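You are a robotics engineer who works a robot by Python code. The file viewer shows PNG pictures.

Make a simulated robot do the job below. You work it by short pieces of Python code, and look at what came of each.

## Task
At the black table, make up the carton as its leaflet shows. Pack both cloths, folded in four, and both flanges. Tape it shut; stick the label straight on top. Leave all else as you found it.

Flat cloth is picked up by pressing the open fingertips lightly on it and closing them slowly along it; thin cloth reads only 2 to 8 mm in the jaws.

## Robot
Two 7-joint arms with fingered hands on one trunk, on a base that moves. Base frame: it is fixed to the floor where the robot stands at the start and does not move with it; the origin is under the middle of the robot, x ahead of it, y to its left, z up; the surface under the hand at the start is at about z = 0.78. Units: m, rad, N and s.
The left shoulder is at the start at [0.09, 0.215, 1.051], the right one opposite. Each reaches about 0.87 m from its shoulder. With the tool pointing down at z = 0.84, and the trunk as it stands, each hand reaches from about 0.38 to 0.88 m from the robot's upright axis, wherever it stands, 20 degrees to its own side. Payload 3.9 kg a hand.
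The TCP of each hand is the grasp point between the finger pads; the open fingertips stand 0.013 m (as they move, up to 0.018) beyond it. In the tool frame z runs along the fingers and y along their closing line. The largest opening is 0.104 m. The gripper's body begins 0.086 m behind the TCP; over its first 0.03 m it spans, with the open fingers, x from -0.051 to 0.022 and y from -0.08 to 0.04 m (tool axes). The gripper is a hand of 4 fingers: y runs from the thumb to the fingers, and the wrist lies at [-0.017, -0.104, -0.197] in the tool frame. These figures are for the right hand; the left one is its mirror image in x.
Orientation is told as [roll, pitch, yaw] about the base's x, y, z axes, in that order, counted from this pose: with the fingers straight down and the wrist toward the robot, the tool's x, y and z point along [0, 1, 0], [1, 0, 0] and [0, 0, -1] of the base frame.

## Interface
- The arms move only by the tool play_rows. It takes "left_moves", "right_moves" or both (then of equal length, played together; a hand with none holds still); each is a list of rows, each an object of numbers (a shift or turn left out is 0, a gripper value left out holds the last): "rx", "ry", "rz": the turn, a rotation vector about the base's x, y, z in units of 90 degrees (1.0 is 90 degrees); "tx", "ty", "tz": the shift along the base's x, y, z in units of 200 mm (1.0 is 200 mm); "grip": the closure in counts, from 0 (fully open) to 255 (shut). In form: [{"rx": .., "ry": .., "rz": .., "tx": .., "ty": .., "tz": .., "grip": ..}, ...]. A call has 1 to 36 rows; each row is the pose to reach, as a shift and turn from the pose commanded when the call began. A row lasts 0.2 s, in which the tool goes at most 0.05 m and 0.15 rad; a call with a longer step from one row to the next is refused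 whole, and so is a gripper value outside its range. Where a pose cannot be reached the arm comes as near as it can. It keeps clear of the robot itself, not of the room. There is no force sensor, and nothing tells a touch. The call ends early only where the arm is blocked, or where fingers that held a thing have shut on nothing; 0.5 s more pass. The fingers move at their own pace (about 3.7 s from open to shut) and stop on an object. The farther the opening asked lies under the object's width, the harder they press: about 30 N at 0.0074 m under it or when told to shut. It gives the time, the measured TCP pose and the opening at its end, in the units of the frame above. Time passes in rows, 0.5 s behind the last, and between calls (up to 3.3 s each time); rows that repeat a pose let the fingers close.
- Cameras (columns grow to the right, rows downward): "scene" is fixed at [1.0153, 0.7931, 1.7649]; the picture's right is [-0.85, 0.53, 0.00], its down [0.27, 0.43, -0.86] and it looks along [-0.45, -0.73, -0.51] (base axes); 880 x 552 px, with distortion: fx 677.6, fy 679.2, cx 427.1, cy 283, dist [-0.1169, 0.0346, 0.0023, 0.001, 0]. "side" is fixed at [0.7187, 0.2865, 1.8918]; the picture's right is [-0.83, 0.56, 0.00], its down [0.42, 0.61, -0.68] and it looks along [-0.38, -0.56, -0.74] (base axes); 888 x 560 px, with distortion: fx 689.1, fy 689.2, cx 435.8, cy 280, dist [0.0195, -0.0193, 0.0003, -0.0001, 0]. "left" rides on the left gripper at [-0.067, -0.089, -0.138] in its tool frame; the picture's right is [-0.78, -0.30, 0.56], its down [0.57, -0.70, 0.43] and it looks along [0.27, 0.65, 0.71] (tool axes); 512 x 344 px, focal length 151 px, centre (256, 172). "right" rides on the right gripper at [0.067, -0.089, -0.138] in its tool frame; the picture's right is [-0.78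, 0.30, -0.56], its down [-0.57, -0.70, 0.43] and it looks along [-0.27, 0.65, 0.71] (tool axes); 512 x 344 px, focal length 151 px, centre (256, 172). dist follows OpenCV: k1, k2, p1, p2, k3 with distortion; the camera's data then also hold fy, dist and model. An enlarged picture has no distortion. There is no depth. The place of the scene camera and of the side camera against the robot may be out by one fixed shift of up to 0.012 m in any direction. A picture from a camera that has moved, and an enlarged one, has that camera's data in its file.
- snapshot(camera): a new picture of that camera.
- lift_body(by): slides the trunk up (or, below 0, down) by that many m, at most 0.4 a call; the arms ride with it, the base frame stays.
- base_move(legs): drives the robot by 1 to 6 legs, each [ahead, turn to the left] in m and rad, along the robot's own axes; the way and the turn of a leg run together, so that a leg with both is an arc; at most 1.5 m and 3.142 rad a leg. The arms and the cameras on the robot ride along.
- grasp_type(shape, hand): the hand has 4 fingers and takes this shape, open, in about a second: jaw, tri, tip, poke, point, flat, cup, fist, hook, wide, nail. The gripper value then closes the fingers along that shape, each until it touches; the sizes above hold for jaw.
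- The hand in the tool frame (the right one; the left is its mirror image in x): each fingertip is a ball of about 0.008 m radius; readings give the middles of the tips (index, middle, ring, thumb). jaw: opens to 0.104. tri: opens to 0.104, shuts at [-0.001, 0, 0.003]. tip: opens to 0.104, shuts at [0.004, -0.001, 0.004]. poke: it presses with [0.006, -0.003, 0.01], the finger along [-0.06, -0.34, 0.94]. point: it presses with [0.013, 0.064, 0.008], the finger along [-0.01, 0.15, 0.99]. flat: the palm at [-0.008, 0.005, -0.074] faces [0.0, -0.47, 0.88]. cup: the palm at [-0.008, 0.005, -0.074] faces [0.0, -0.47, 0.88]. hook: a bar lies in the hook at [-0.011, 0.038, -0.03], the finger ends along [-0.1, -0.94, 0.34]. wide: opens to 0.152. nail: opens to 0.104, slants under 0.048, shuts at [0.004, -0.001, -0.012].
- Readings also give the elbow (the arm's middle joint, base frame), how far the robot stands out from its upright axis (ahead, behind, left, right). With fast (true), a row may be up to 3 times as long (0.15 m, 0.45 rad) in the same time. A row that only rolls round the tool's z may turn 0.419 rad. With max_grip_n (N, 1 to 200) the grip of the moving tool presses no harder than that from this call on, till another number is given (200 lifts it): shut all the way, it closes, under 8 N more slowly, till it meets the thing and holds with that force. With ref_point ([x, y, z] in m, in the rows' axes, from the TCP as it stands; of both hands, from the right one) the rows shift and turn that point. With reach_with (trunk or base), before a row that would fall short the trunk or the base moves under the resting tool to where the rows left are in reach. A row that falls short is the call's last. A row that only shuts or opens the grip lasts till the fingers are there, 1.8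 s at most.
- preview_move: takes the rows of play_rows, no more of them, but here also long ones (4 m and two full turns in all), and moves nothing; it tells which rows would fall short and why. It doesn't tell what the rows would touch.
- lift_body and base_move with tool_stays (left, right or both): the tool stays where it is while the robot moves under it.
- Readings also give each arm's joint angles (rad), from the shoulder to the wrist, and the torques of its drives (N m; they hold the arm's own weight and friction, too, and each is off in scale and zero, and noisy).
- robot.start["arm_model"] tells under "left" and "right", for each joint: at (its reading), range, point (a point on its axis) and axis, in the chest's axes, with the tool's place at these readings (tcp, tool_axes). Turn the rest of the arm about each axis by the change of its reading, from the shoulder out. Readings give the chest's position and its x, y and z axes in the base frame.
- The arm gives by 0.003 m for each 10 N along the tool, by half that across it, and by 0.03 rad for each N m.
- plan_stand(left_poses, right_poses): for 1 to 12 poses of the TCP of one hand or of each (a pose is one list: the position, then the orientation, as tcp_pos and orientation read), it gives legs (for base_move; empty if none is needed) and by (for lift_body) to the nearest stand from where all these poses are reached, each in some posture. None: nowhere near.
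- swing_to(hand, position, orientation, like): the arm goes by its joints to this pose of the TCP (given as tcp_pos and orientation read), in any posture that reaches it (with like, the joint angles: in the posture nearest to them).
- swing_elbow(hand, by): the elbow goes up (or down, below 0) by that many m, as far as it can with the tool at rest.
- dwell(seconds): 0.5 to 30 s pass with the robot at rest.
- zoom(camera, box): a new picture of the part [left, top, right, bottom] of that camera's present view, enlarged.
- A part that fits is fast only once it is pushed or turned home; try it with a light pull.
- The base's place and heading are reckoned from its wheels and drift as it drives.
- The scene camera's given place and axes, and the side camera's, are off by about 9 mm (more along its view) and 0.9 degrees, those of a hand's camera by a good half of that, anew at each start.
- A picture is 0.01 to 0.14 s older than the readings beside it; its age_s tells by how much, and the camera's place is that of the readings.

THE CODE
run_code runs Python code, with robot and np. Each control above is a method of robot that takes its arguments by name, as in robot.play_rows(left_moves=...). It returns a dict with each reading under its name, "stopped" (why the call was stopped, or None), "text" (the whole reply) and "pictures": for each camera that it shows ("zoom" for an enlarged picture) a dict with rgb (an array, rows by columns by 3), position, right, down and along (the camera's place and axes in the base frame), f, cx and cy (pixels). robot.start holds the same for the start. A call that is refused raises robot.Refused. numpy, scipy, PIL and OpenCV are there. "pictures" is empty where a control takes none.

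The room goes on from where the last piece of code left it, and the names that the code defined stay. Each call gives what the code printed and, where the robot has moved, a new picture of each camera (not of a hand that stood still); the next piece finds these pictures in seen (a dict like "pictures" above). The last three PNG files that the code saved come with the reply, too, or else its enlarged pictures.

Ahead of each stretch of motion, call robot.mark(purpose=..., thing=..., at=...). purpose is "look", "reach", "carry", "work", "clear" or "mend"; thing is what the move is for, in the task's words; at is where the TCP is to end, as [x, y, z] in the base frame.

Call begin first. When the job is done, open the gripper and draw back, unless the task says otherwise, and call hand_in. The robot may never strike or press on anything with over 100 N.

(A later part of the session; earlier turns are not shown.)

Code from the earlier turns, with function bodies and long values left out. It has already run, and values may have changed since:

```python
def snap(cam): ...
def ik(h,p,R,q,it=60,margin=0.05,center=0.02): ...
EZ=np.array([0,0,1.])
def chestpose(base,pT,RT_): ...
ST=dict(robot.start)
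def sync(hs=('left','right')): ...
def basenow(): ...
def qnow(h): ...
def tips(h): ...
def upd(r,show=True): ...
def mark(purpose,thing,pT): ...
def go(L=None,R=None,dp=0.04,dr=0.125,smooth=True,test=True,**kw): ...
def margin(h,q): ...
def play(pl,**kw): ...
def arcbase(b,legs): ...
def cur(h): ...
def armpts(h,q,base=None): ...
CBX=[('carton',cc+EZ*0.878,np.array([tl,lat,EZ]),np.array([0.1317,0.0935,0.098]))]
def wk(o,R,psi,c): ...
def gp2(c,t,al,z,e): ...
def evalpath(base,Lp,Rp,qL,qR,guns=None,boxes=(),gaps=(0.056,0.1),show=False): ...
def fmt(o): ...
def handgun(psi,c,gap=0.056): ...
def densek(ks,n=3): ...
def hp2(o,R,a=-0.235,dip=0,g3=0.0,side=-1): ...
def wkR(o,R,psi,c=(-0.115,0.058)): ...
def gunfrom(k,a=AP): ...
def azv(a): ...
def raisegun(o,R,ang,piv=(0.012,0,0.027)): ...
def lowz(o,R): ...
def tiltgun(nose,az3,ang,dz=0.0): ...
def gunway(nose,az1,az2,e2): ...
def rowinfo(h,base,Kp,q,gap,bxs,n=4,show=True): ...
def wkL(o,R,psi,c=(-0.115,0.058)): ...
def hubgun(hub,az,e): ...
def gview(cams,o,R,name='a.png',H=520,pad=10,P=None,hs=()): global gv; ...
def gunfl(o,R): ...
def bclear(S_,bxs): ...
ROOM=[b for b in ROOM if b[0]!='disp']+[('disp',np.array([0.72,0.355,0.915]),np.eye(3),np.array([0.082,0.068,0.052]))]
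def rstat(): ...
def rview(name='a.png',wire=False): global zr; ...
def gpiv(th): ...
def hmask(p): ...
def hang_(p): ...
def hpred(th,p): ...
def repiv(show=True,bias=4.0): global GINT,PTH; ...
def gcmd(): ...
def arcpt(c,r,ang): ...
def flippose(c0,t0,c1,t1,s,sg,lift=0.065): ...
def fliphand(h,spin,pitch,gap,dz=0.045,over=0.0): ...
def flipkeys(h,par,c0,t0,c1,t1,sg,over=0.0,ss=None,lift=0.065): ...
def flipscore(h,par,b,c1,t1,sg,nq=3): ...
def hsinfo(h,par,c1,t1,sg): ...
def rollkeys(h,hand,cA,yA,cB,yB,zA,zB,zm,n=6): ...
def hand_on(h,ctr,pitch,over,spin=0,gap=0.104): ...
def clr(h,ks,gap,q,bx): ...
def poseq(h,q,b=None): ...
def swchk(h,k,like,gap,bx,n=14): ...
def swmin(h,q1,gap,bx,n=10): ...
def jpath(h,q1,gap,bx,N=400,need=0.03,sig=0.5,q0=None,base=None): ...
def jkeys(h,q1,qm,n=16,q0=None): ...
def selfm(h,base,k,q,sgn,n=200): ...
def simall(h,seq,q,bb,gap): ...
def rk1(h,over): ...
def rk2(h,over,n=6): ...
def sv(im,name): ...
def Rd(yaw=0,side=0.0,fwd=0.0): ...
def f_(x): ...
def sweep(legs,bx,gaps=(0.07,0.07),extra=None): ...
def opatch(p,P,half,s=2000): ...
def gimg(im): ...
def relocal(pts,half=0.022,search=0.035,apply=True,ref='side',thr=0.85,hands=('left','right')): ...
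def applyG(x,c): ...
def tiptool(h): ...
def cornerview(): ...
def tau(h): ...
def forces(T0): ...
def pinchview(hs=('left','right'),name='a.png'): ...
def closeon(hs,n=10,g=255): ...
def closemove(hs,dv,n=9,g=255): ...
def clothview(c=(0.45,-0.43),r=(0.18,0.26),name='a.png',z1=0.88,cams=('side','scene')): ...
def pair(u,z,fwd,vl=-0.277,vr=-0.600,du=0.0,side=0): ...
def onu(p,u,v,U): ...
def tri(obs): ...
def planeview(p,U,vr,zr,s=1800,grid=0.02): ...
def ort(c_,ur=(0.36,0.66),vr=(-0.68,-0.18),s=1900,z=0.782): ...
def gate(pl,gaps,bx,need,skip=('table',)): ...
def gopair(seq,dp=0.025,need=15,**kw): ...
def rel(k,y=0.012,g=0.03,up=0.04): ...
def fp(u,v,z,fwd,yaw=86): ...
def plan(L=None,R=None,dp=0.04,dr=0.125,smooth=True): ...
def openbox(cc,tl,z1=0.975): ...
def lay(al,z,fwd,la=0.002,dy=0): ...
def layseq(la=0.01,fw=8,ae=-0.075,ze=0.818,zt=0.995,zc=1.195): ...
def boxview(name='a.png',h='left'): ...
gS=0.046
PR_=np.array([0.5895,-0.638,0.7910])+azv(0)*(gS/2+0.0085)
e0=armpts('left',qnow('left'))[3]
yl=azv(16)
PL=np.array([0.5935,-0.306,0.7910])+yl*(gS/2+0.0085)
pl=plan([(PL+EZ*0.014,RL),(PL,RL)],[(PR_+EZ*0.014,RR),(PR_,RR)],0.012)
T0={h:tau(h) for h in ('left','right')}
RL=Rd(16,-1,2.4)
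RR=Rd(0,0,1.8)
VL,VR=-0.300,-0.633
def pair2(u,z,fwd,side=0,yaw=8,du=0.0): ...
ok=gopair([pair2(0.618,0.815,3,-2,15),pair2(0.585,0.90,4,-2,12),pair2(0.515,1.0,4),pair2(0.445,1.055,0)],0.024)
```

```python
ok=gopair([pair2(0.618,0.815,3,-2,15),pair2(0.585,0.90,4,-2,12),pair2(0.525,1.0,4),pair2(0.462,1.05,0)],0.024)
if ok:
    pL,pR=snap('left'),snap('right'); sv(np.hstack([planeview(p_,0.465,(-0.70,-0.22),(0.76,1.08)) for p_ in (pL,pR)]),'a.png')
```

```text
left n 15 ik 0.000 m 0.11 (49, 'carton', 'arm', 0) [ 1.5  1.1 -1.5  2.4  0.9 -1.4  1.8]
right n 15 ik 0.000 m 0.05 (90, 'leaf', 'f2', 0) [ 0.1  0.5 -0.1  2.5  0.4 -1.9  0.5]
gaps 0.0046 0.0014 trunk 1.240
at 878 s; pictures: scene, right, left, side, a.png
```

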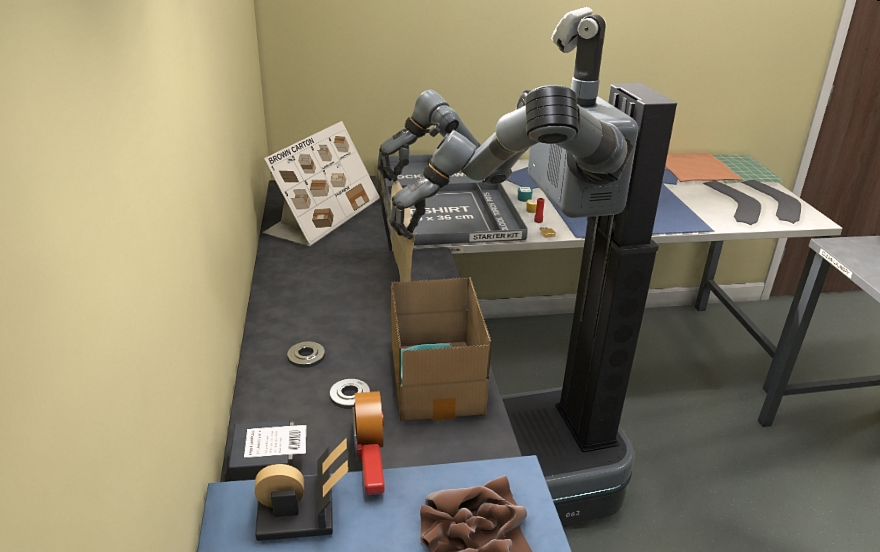

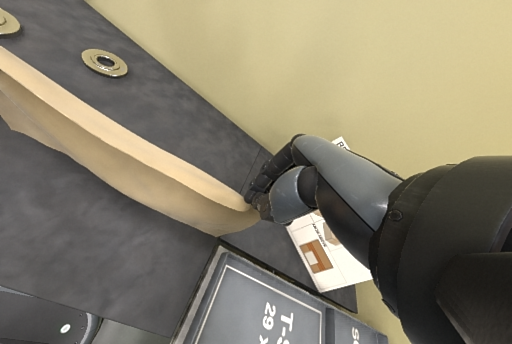

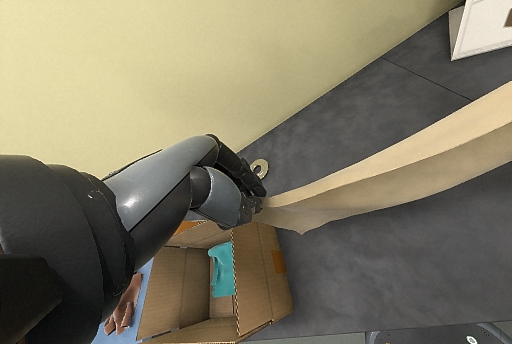

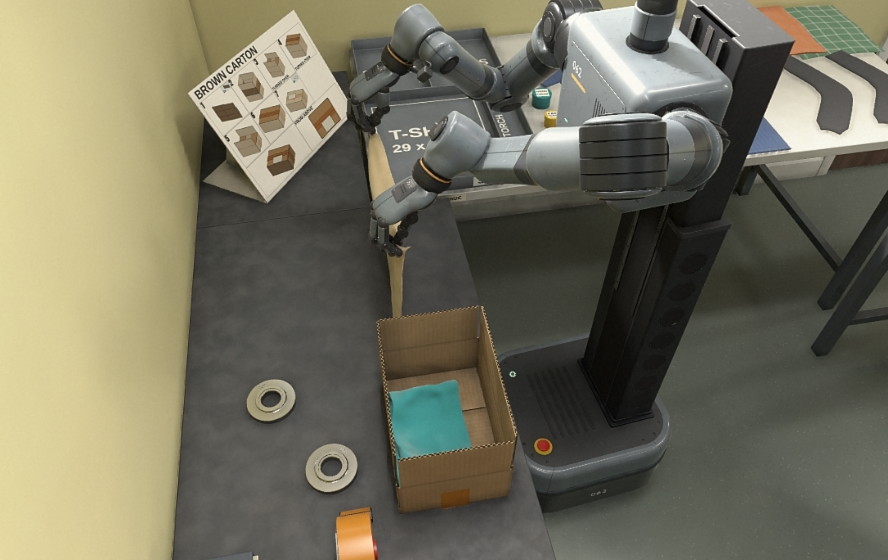

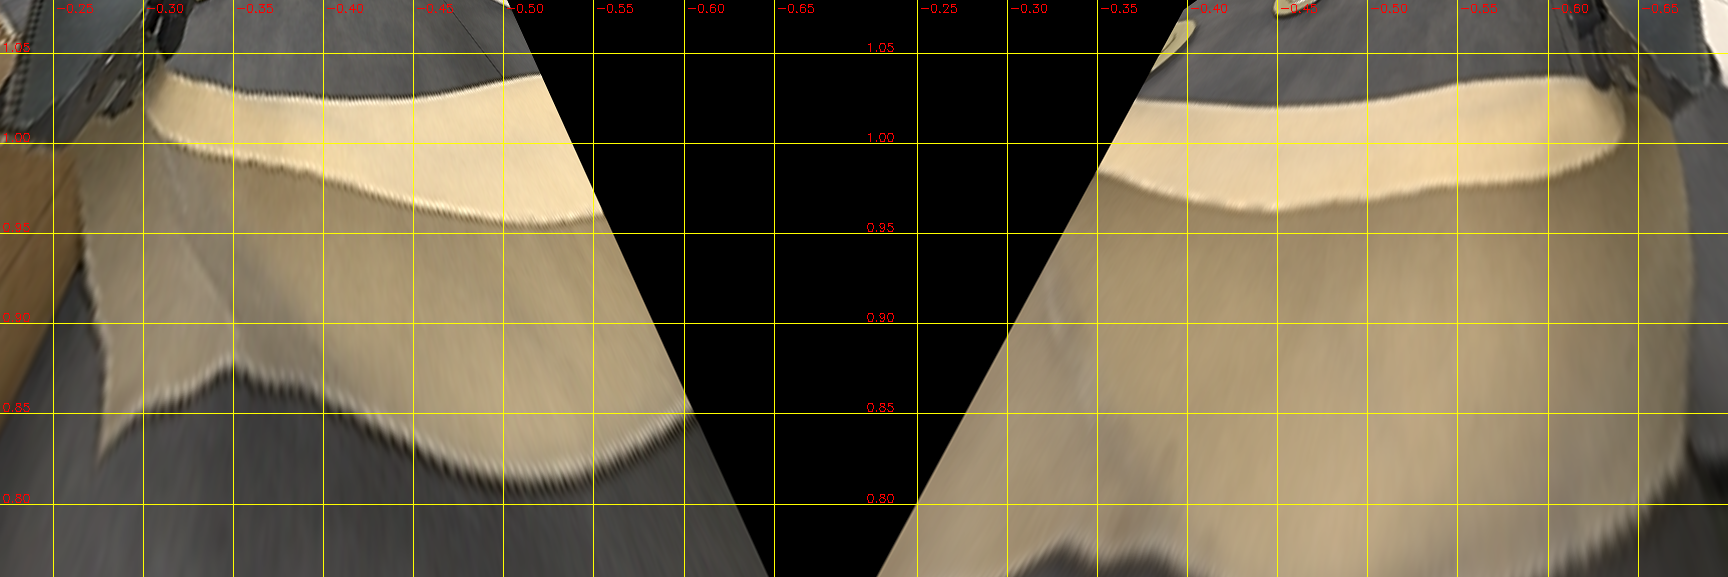

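```python
if gopair([pair2(0.468,1.018,0),pair2(0.498,0.988,2),pair2(0.56,0.945,4),pair2(0.63,0.912,6)],0.016):
    sv(np.hstack([ort('side',vr=(-0.70,-0.20)),ort('scene',vr=(-0.70,-0.20))]),'a.png')
```

```text
left n 16 ik 0.000 m 0.11 (71, 'carton', 'f2', 5) [ 1.3  0.8 -1.7  1.6  0.6 -1.   1.7]
right n 16 ik 0.000 m 0.05 (108, 'white', 'arm', 0) [ 0.3  0.6 -0.3  1.8  0.3 -1.2  0.6]
gaps 0.0046 0.0014 trunk 1.239
at 884 s; pictures: scene, right, left, side, a.png
```

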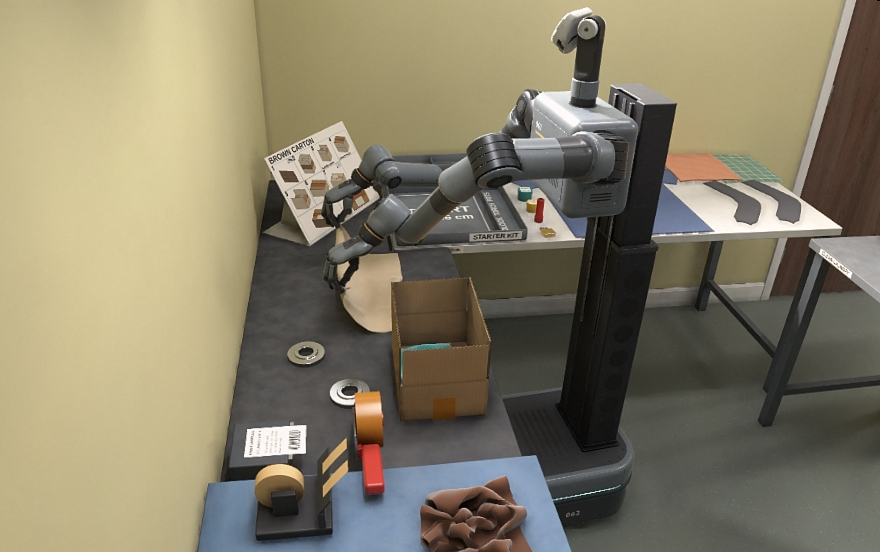

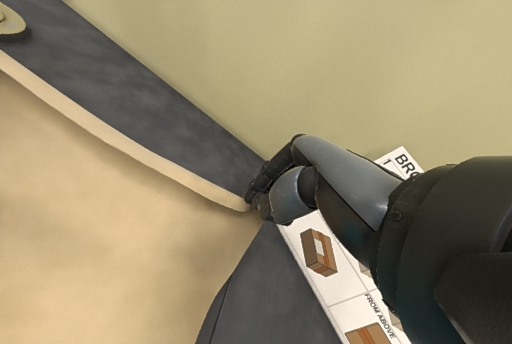

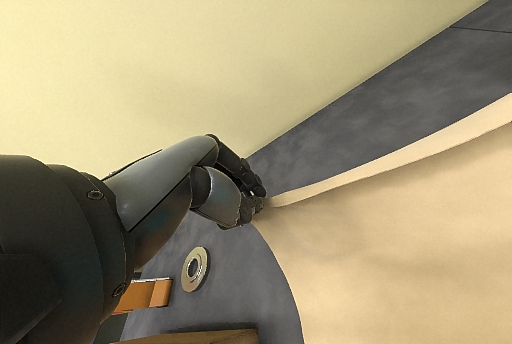

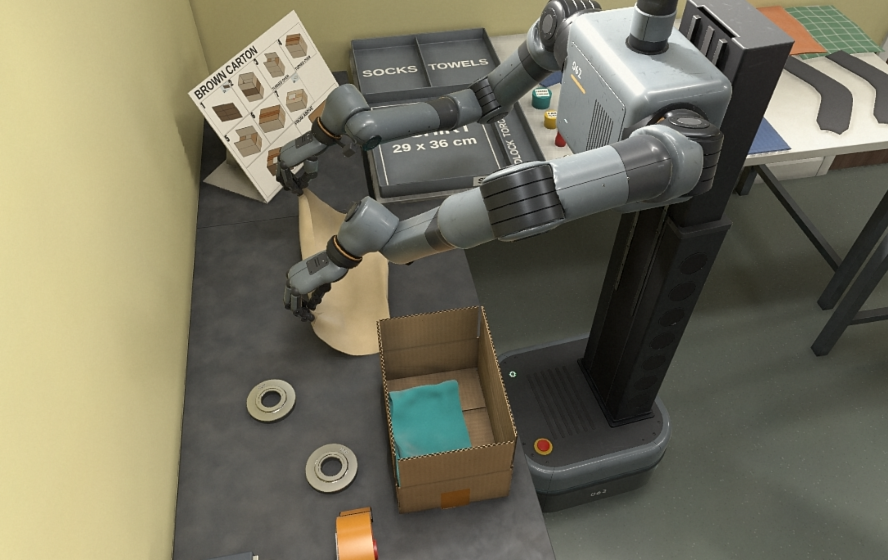

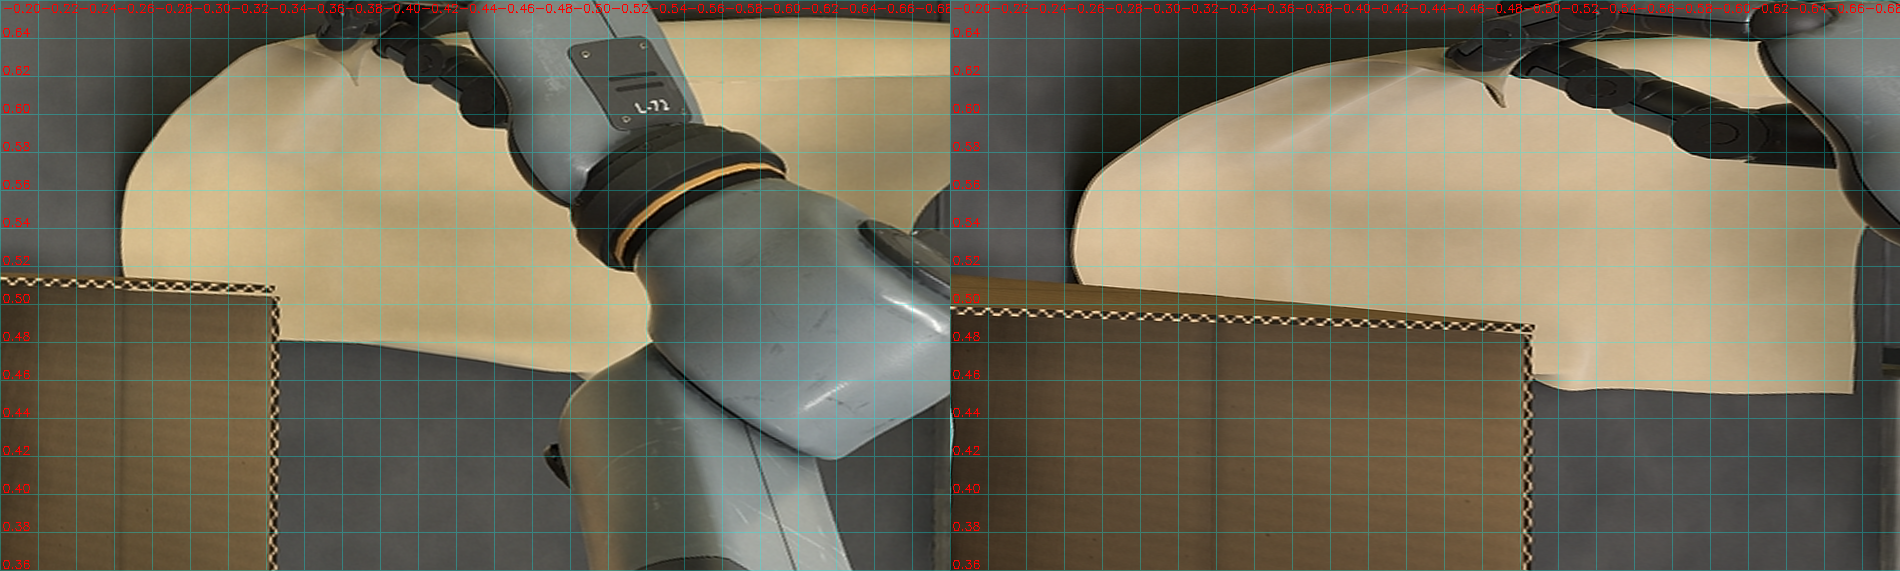

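```python
if gopair([((np.array([0.70,VL,0.895]),Rd(8,0,10)),(np.array([0.69,VR,0.895]),Rd(0,0,10)))],0.014):
    sv(np.hstack([ort('side',ur=(0.42,0.72),vr=(-0.70,-0.20)),ort('scene',ur=(0.42,0.72),vr=(-0.70,-0.20))]),'a.png')
```

```text
left n 7 ik 0.000 m 0.49 (77, 'carton', 'arm', 6) [ 1.4  0.6 -1.8  1.3  0.6 -0.8  1.7]
right n 7 ik 0.000 m 0.76 (97, 'leaf', 'f2', 6) [ 0.4  0.5 -0.3  1.5  0.2 -1.   0.6]
gaps 0.0046 0.001 trunk 1.240
at 886 s; pictures: scene, right, left, side, a.png
```

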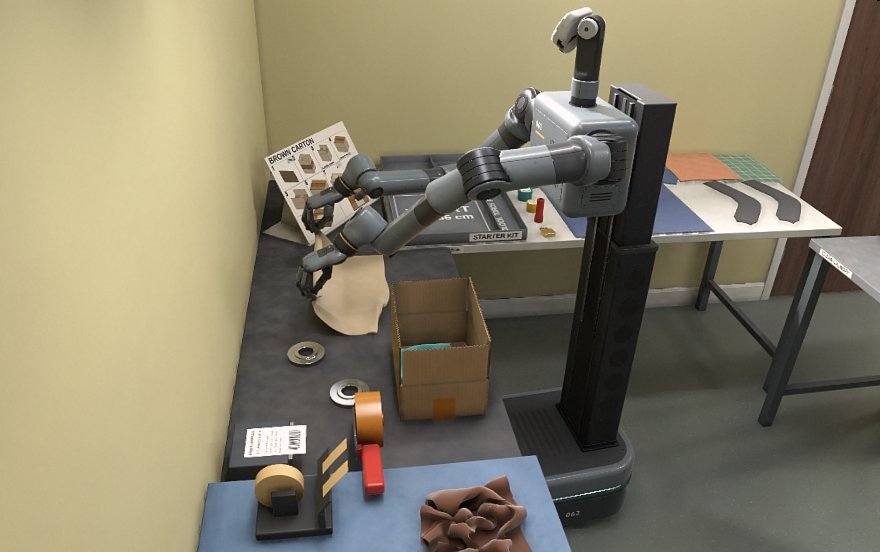

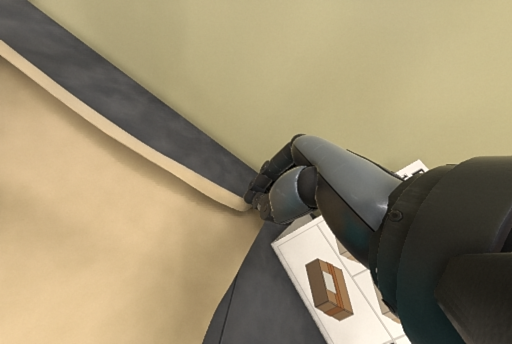

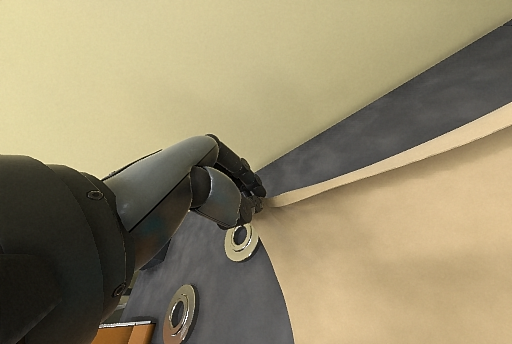

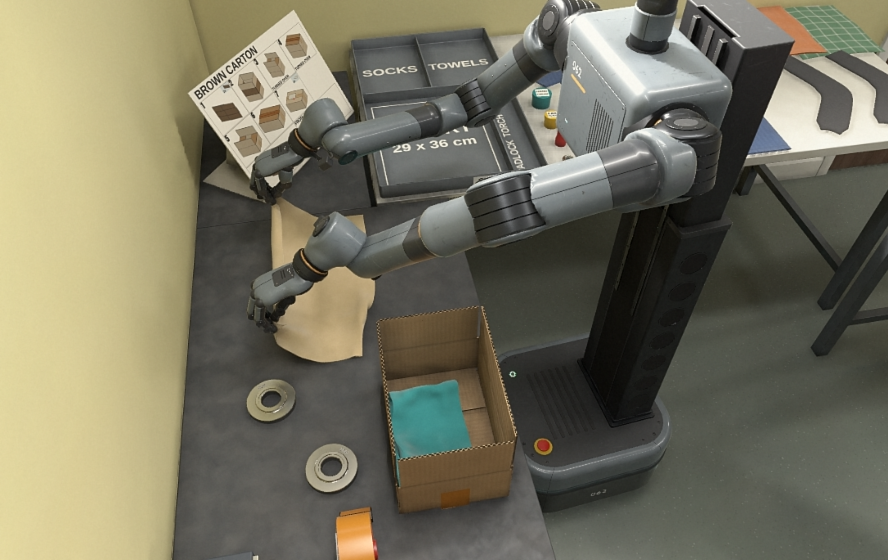

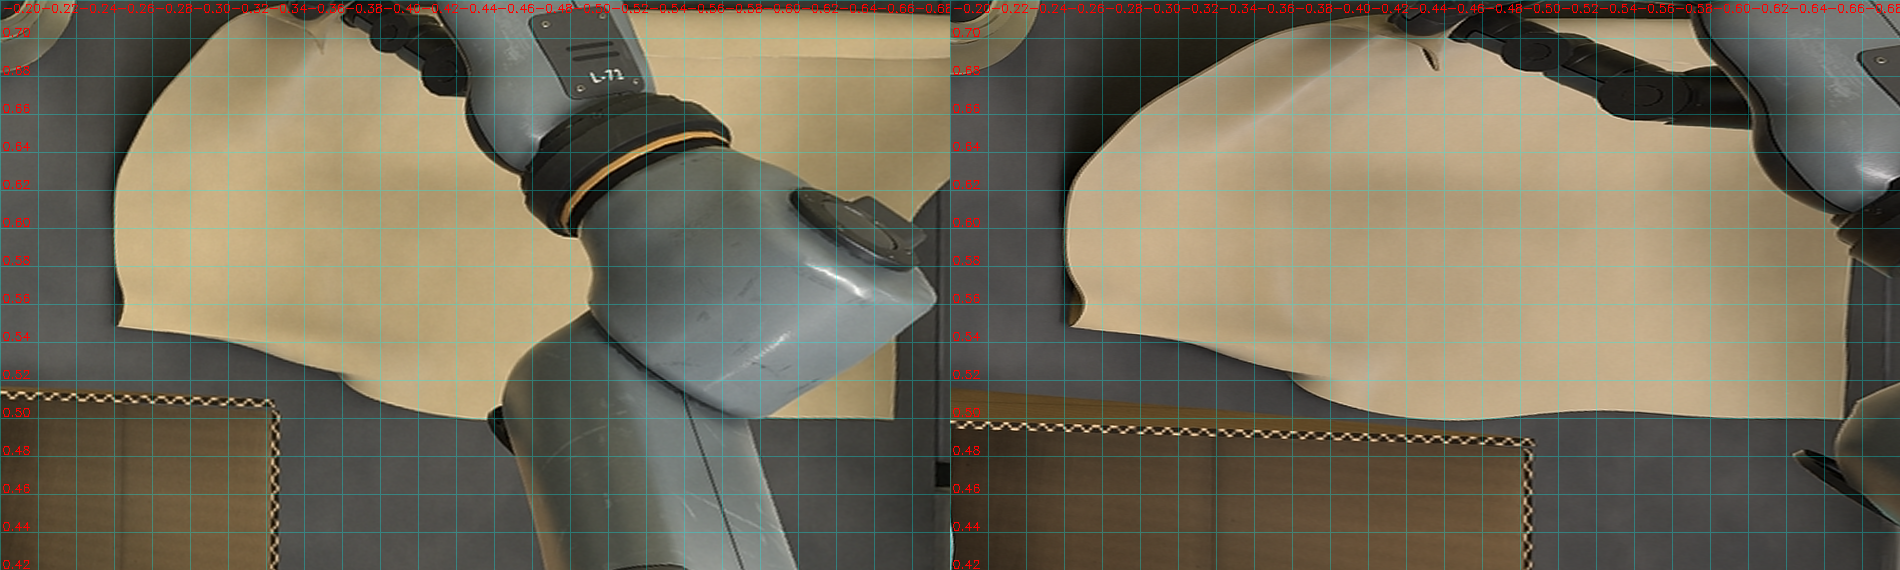

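```python
if gopair([((np.array([0.752,VL,0.897]),Rd(8,0,16)),(np.array([0.738,VR,0.895]),Rd(0,0,16)))],0.014):
    sv(np.hstack([ort('side',ur=(0.48,0.78),vr=(-0.70,-0.20)),ort('scene',ur=(0.48,0.78),vr=(-0.70,-0.20))]),'a.png')
```

```text
left n 5 ik 0.000 m 0.51 (69, 'carton', 'arm', 4) [ 1.4  0.4 -1.8  1.   0.5 -0.7  1.8]
right n 5 ik 0.000 m 0.88 (83, 'leaf', 'f2', 4) [ 0.5  0.5 -0.3  1.3  0.2 -0.8  0.6]
gaps 0.0046 0.001 trunk 1.241
at 888 s; pictures: scene, right, left, side, a.png
```

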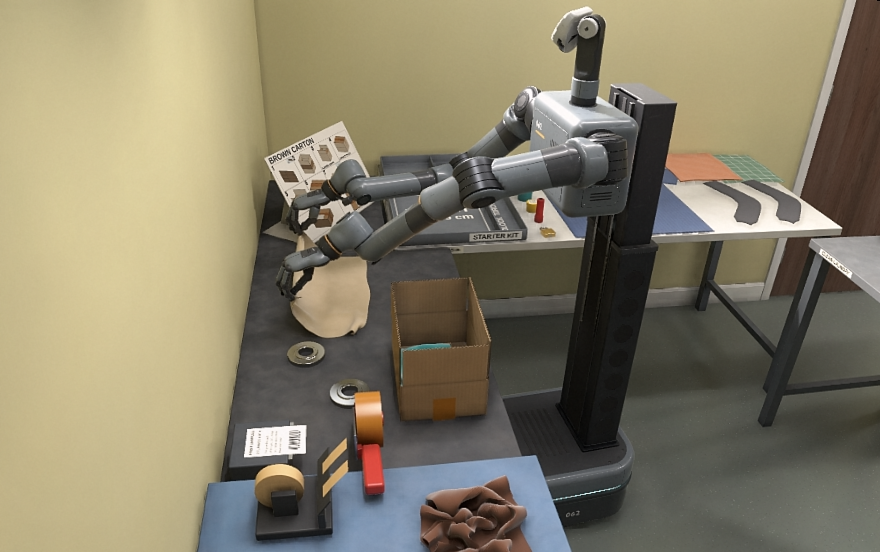

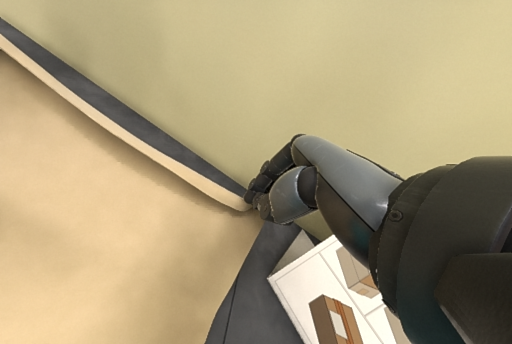

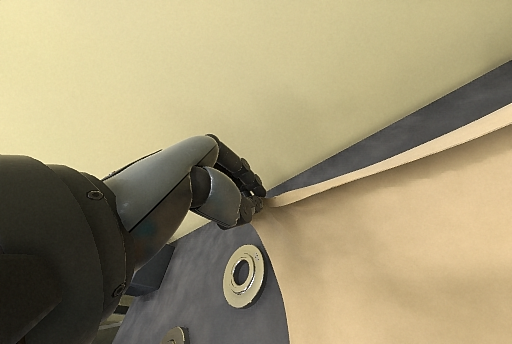

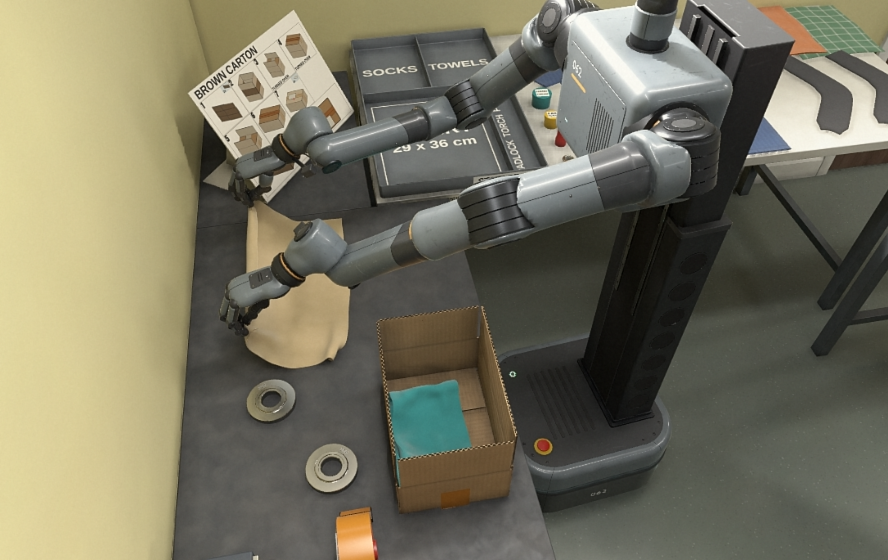

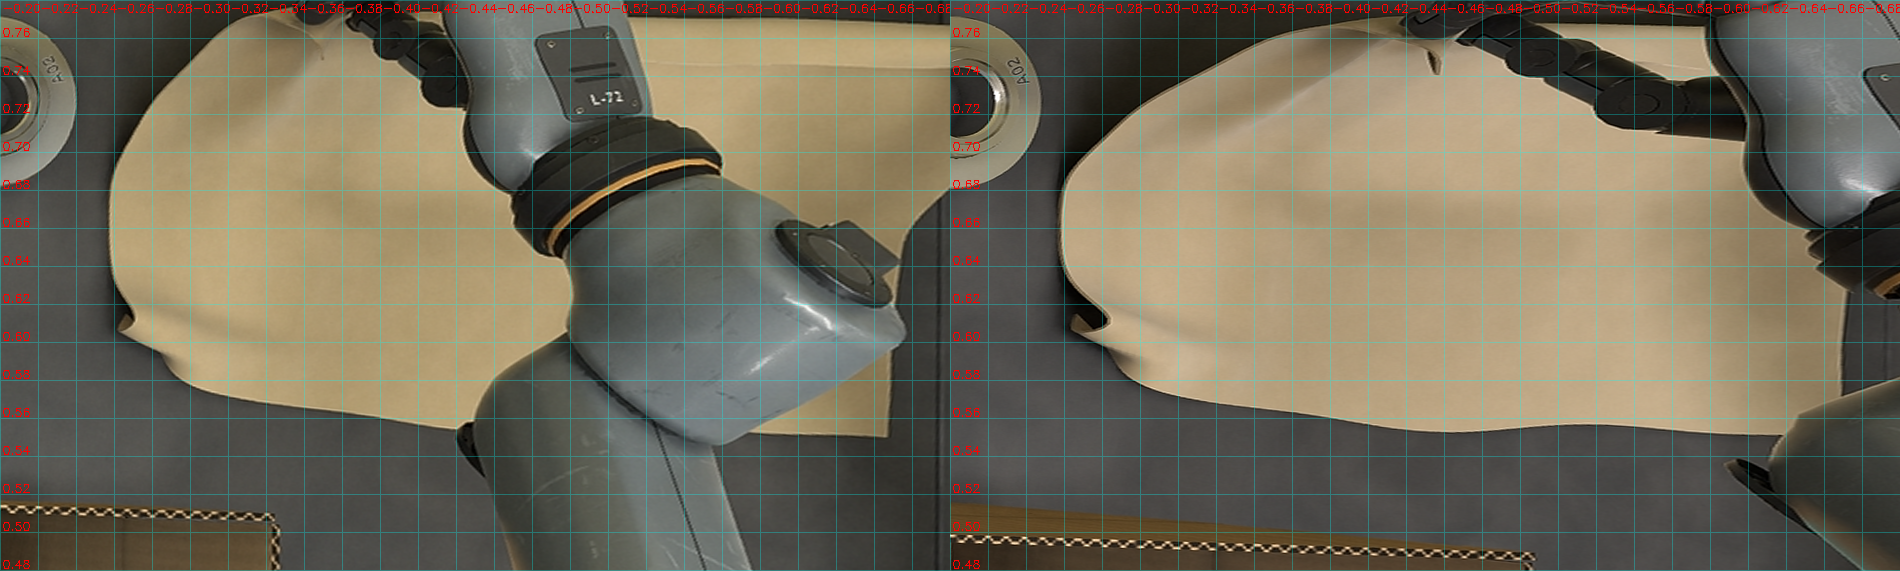

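```python
if gopair([((np.array([0.776,VL,0.898]),Rd(8,0,20)),(np.array([0.760,VR,0.895]),Rd(0,0,20)))],0.012):
    sv(np.hstack([ort('side',ur=(0.50,0.80),vr=(-0.70,-0.20)),ort('scene',ur=(0.50,0.80),vr=(-0.70,-0.20))]),'a.png')
```

```text
left n 3 ik 0.000 m 0.51 (65, 'carton', 'arm', 2) [ 1.4  0.3 -1.9  0.8  0.5 -0.6  1.9]
right n 3 ik 0.000 m 0.85 (83, 'leaf', 'f2', 0) [ 0.5  0.4 -0.3  1.2  0.1 -0.7  0.6]
gaps 0.0046 0.001 trunk 1.241
at 889 s; pictures: scene, right, left, side, a.png
```

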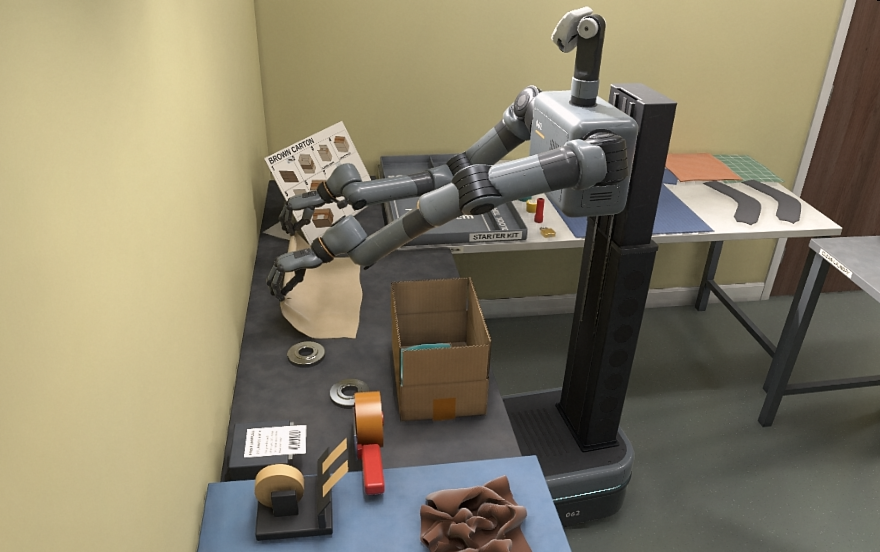

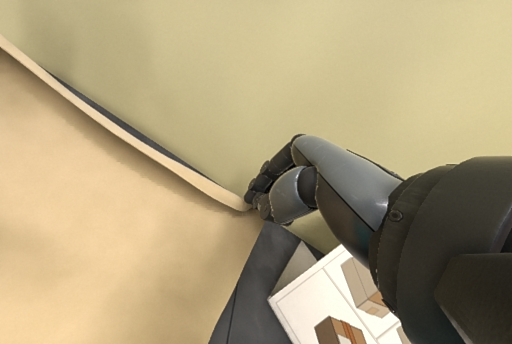

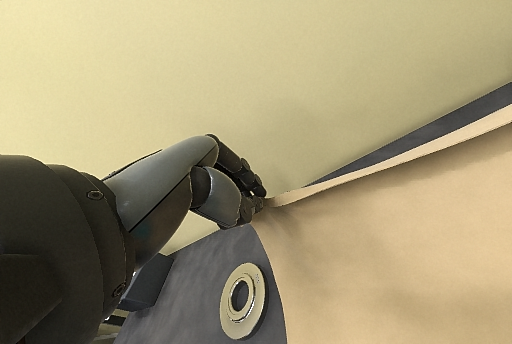

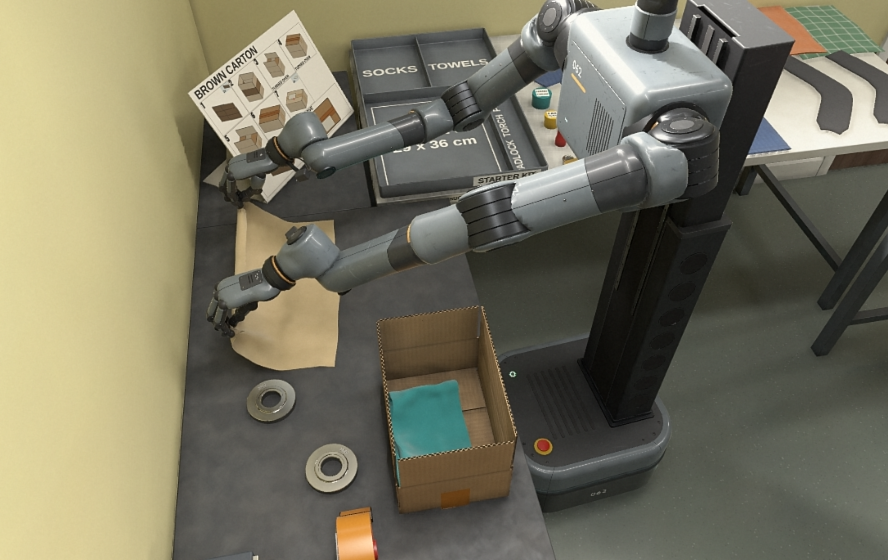

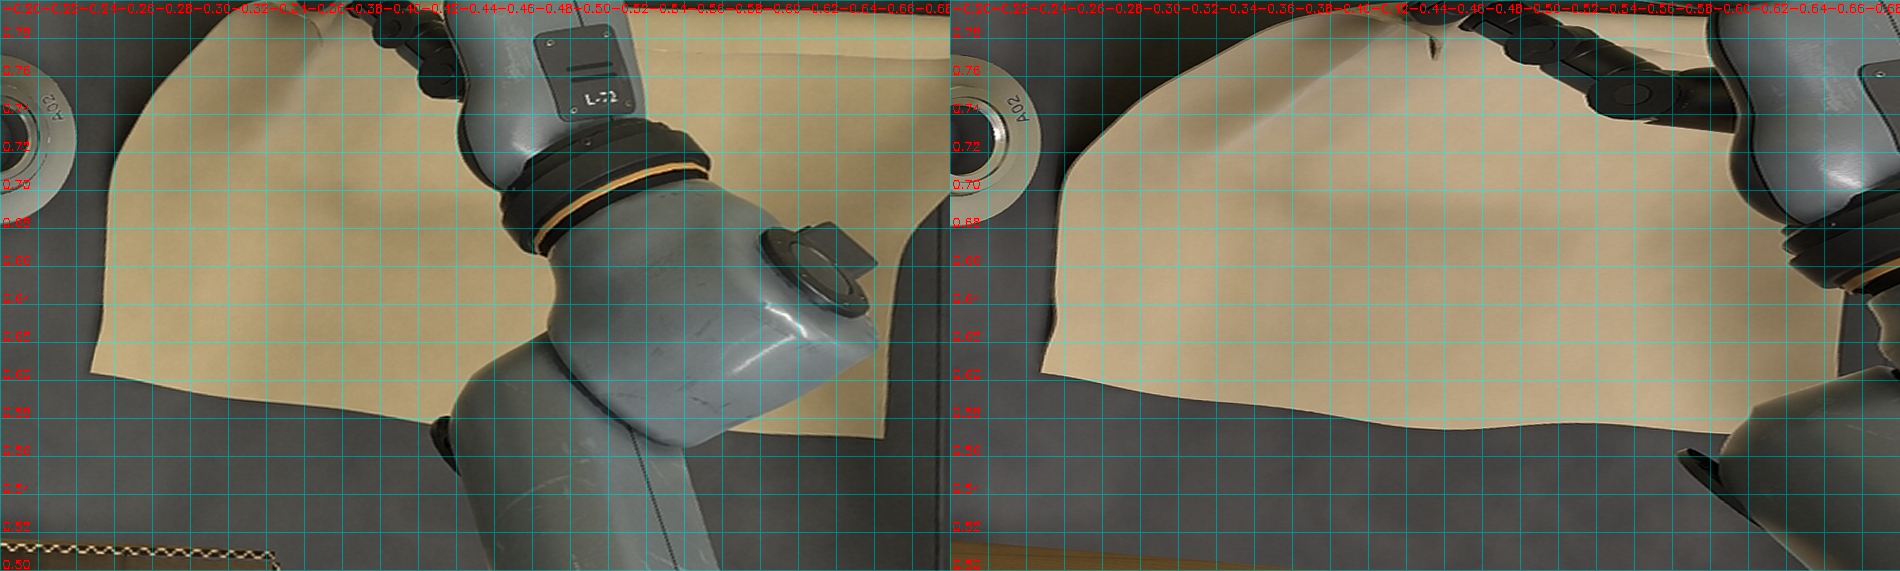

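```python
VL,VR=-0.295,-0.628
def pair3(u,z,fl,fr,side=0,yaw=8): return (np.array([u,VL,z]),Rd(yaw,side,fl)),(np.array([u-0.024,VR,z]),Rd(0,0,fr))
if gopair([pair3(0.752,0.872,15,15),pair3(0.715,0.866,10,12,-3),pair3(0.668,0.847,6,12,-7,12),pair3(0.634,0.82,5,12,-10,14),pair3(0.620,0.803,5,12,-11,14)],0.014):
    sv(np.hstack([ort('side',ur=(0.50,0.80),vr=(-0.70,-0.20)),ort('right',ur=(0.50,0.80),vr=(-0.70,-0.20))]),'a.png')
```

```text
left n 15 ik 0.000 m 0.52 (36, 'carton', 'arm', 14) [ 1.1  0.5 -1.7  1.3  0.5 -1.2  1.7]
right n 15 ik 0.000 m 0.84 (79, 'white', 'arm', 14) [ 0.1  0.5 -0.4  1.7 -0.  -0.8  0.7]
gaps 0.0046 0.001 trunk 1.239
at 892 s; pictures: scene, right, left, side, a.png
```

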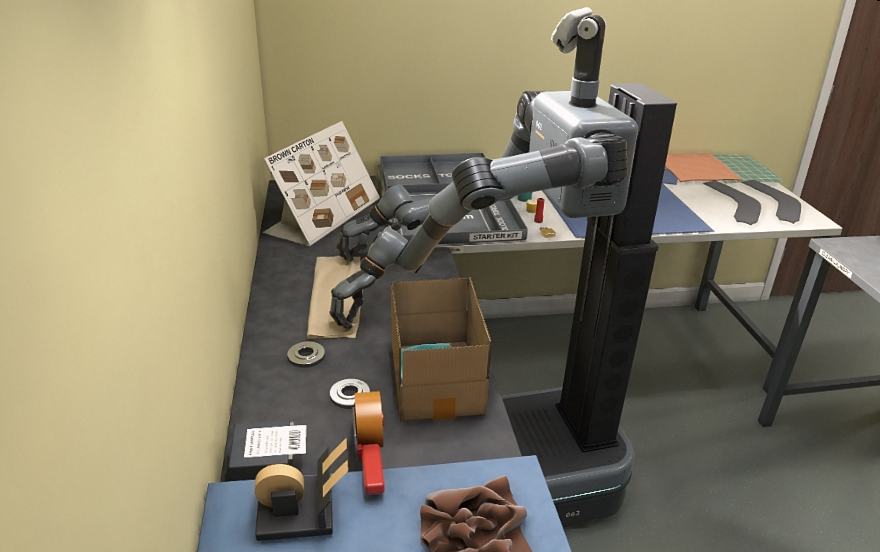

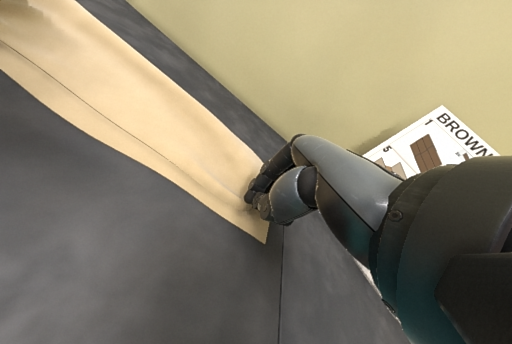

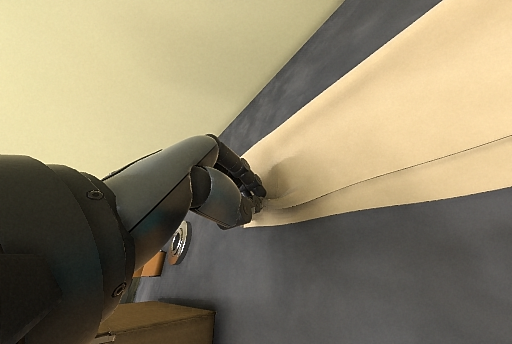

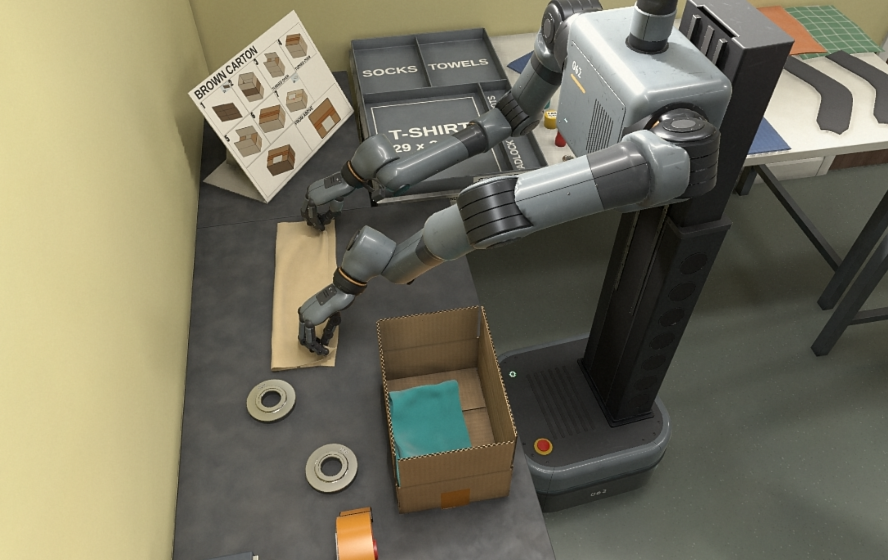

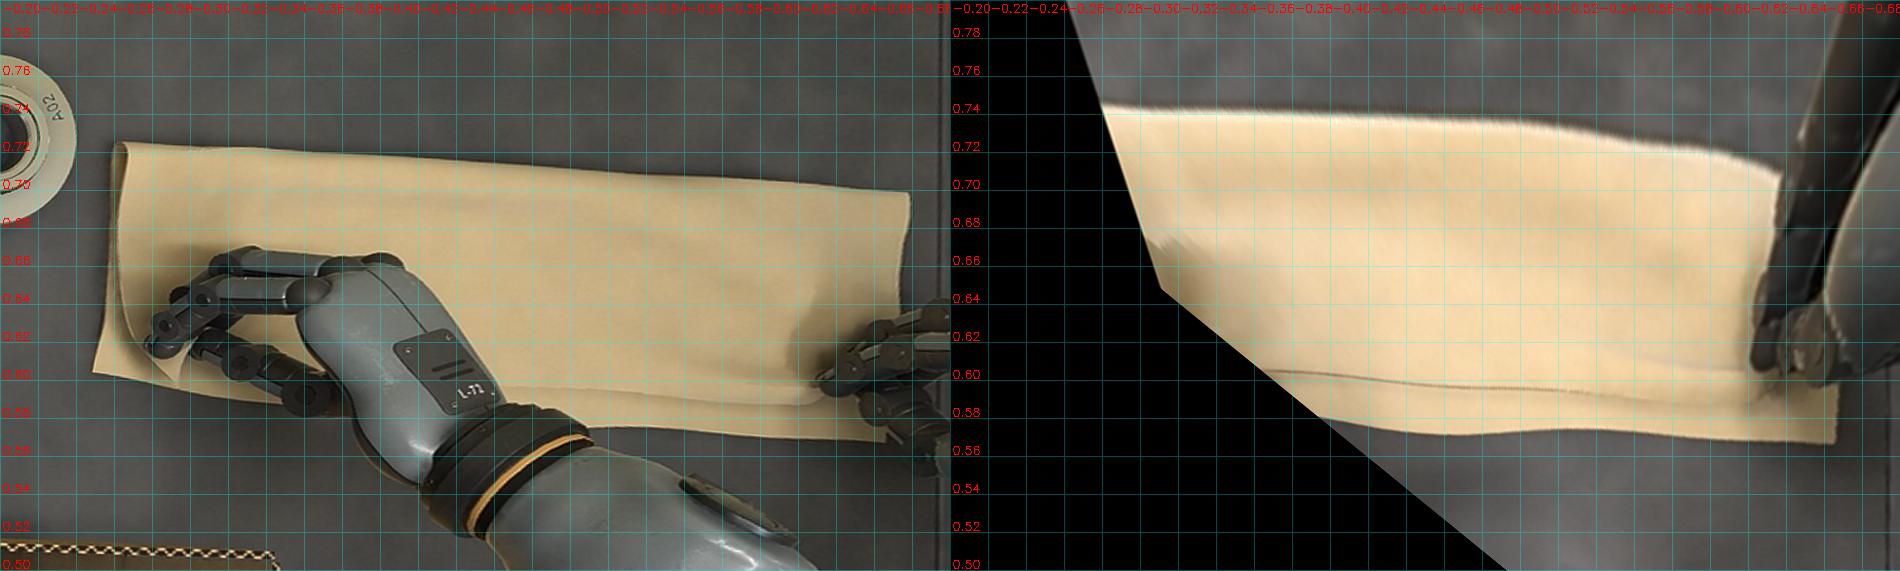

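```python
kL,kR=cur('left'),cur('right')
gopair([((kL[0]+[-0.015,0.002,0],kL[1]),(kR[0]+[-0.018,0.0,0],kR[1]))],0.01)
kL,kR=cur('left'),cur('right'); mark('clear','beige cloth',kR[0])
play({'left':rel(kL),'right':rel(kR)}); print(ST['left_finger_gap'],ST['right_finger_gap'])
sv(np.hstack([ort('side',ur=(0.50,0.80),vr=(-0.70,-0.20)),ort('scene',ur=(0.50,0.80),vr=(-0.70,-0.20))]),'a.png')
b=basenow()
for dx,zz in ((0,1.24),(0,1.14),(0.06,1.24),(0.06,1.16)):
  bb=arcbase((b[0],b[1],b[2],zz),[(dx,0)]); o=[]
  for h,p_,R_,q0 in [('right',(0.63,-0.64,0.79),Rd(80,0,5),[0.3,0.9,-0.4,1.6,1.5,-1.2,-1.1]),('right',(0.645,-0.29,0.81),Rd(84,0,-10),[0.9,0.3,-1.1,1.4,1.1,-1.2,-0.4]),('left',(0.64,-0.435,0.79),Rd(-92,0,-3),[1.2,0.5,-1.6,1.3,1.8,-0.7,-0.7]),('left',*lay(0.0,1.195,12),[0.9,1.6,-1,1.7,2.2,-1.4,-1.4]),('left',*lay(-0.07,0.82,6),[0.8,1.2,-1.2,1.7,2.2,-1,-1.5]),('left',(0.725,-0.188,0.79),Rd(-20),qnow('left')),('left',(0.627,-0.03,0.79),Rd(-20),qnow('left'))]:
    pc,Rc=chestpose(bb,np.array(p_),R_); q,ep,er,_=ik(h,pc,Rc,np.array(q0,float),it=80,center=0.04); o.append('%.2f/q4 %.1f'%(margin(h,q),q[3]) if ep<0.001 and er<0.01 else 'x%.3f'%ep)
  print(dx,zz,o)
```

```text
left n 2 ik 0.000 m 0.42 (62, 'carton', 'arm', 1) [ 1.4  0.4 -2.1  1.4  0.7 -1.   2. ]
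right n 2 ik 0.000 m 0.78 (76, 'white', 'arm', 0) [-0.   0.5 -0.3  1.7 -0.  -0.8  0.7]
gaps 0.0046 0.001 trunk 1.239
0.0315 0.0273
0 1.24 ['0.74/q4 0.8', 'x0.023', 'x0.041', '0.23/q4 1.7', '0.70/q4 1.7', 'x0.007', '0.44/q4 1.0']
0 1.14 ['0.65/q4 1.2', '0.48/q4 0.6', 'x0.011', '0.22/q4 1.5', '0.61/q4 1.9', '0.25/q4 0.7', '0.19/q4 1.3']
0.06 1.24 ['0.79/q4 1.3', '0.59/q4 0.9', '0.52/q4 0.7', '0.07/q4 1.9', '0.60/q4 1.9', '0.49/q4 1.1', '0.59/q4 1.3']
0.06 1.16 ['0.72/q4 1.5', '0.70/q4 1.2', '0.74/q4 1.0', '0.06/q4 1.7', '0.45/q4 2.1', '0.39/q4 1.4', '0.30/q4 1.5']
at 896 s; pictures: scene, right, left, side, a.png
```

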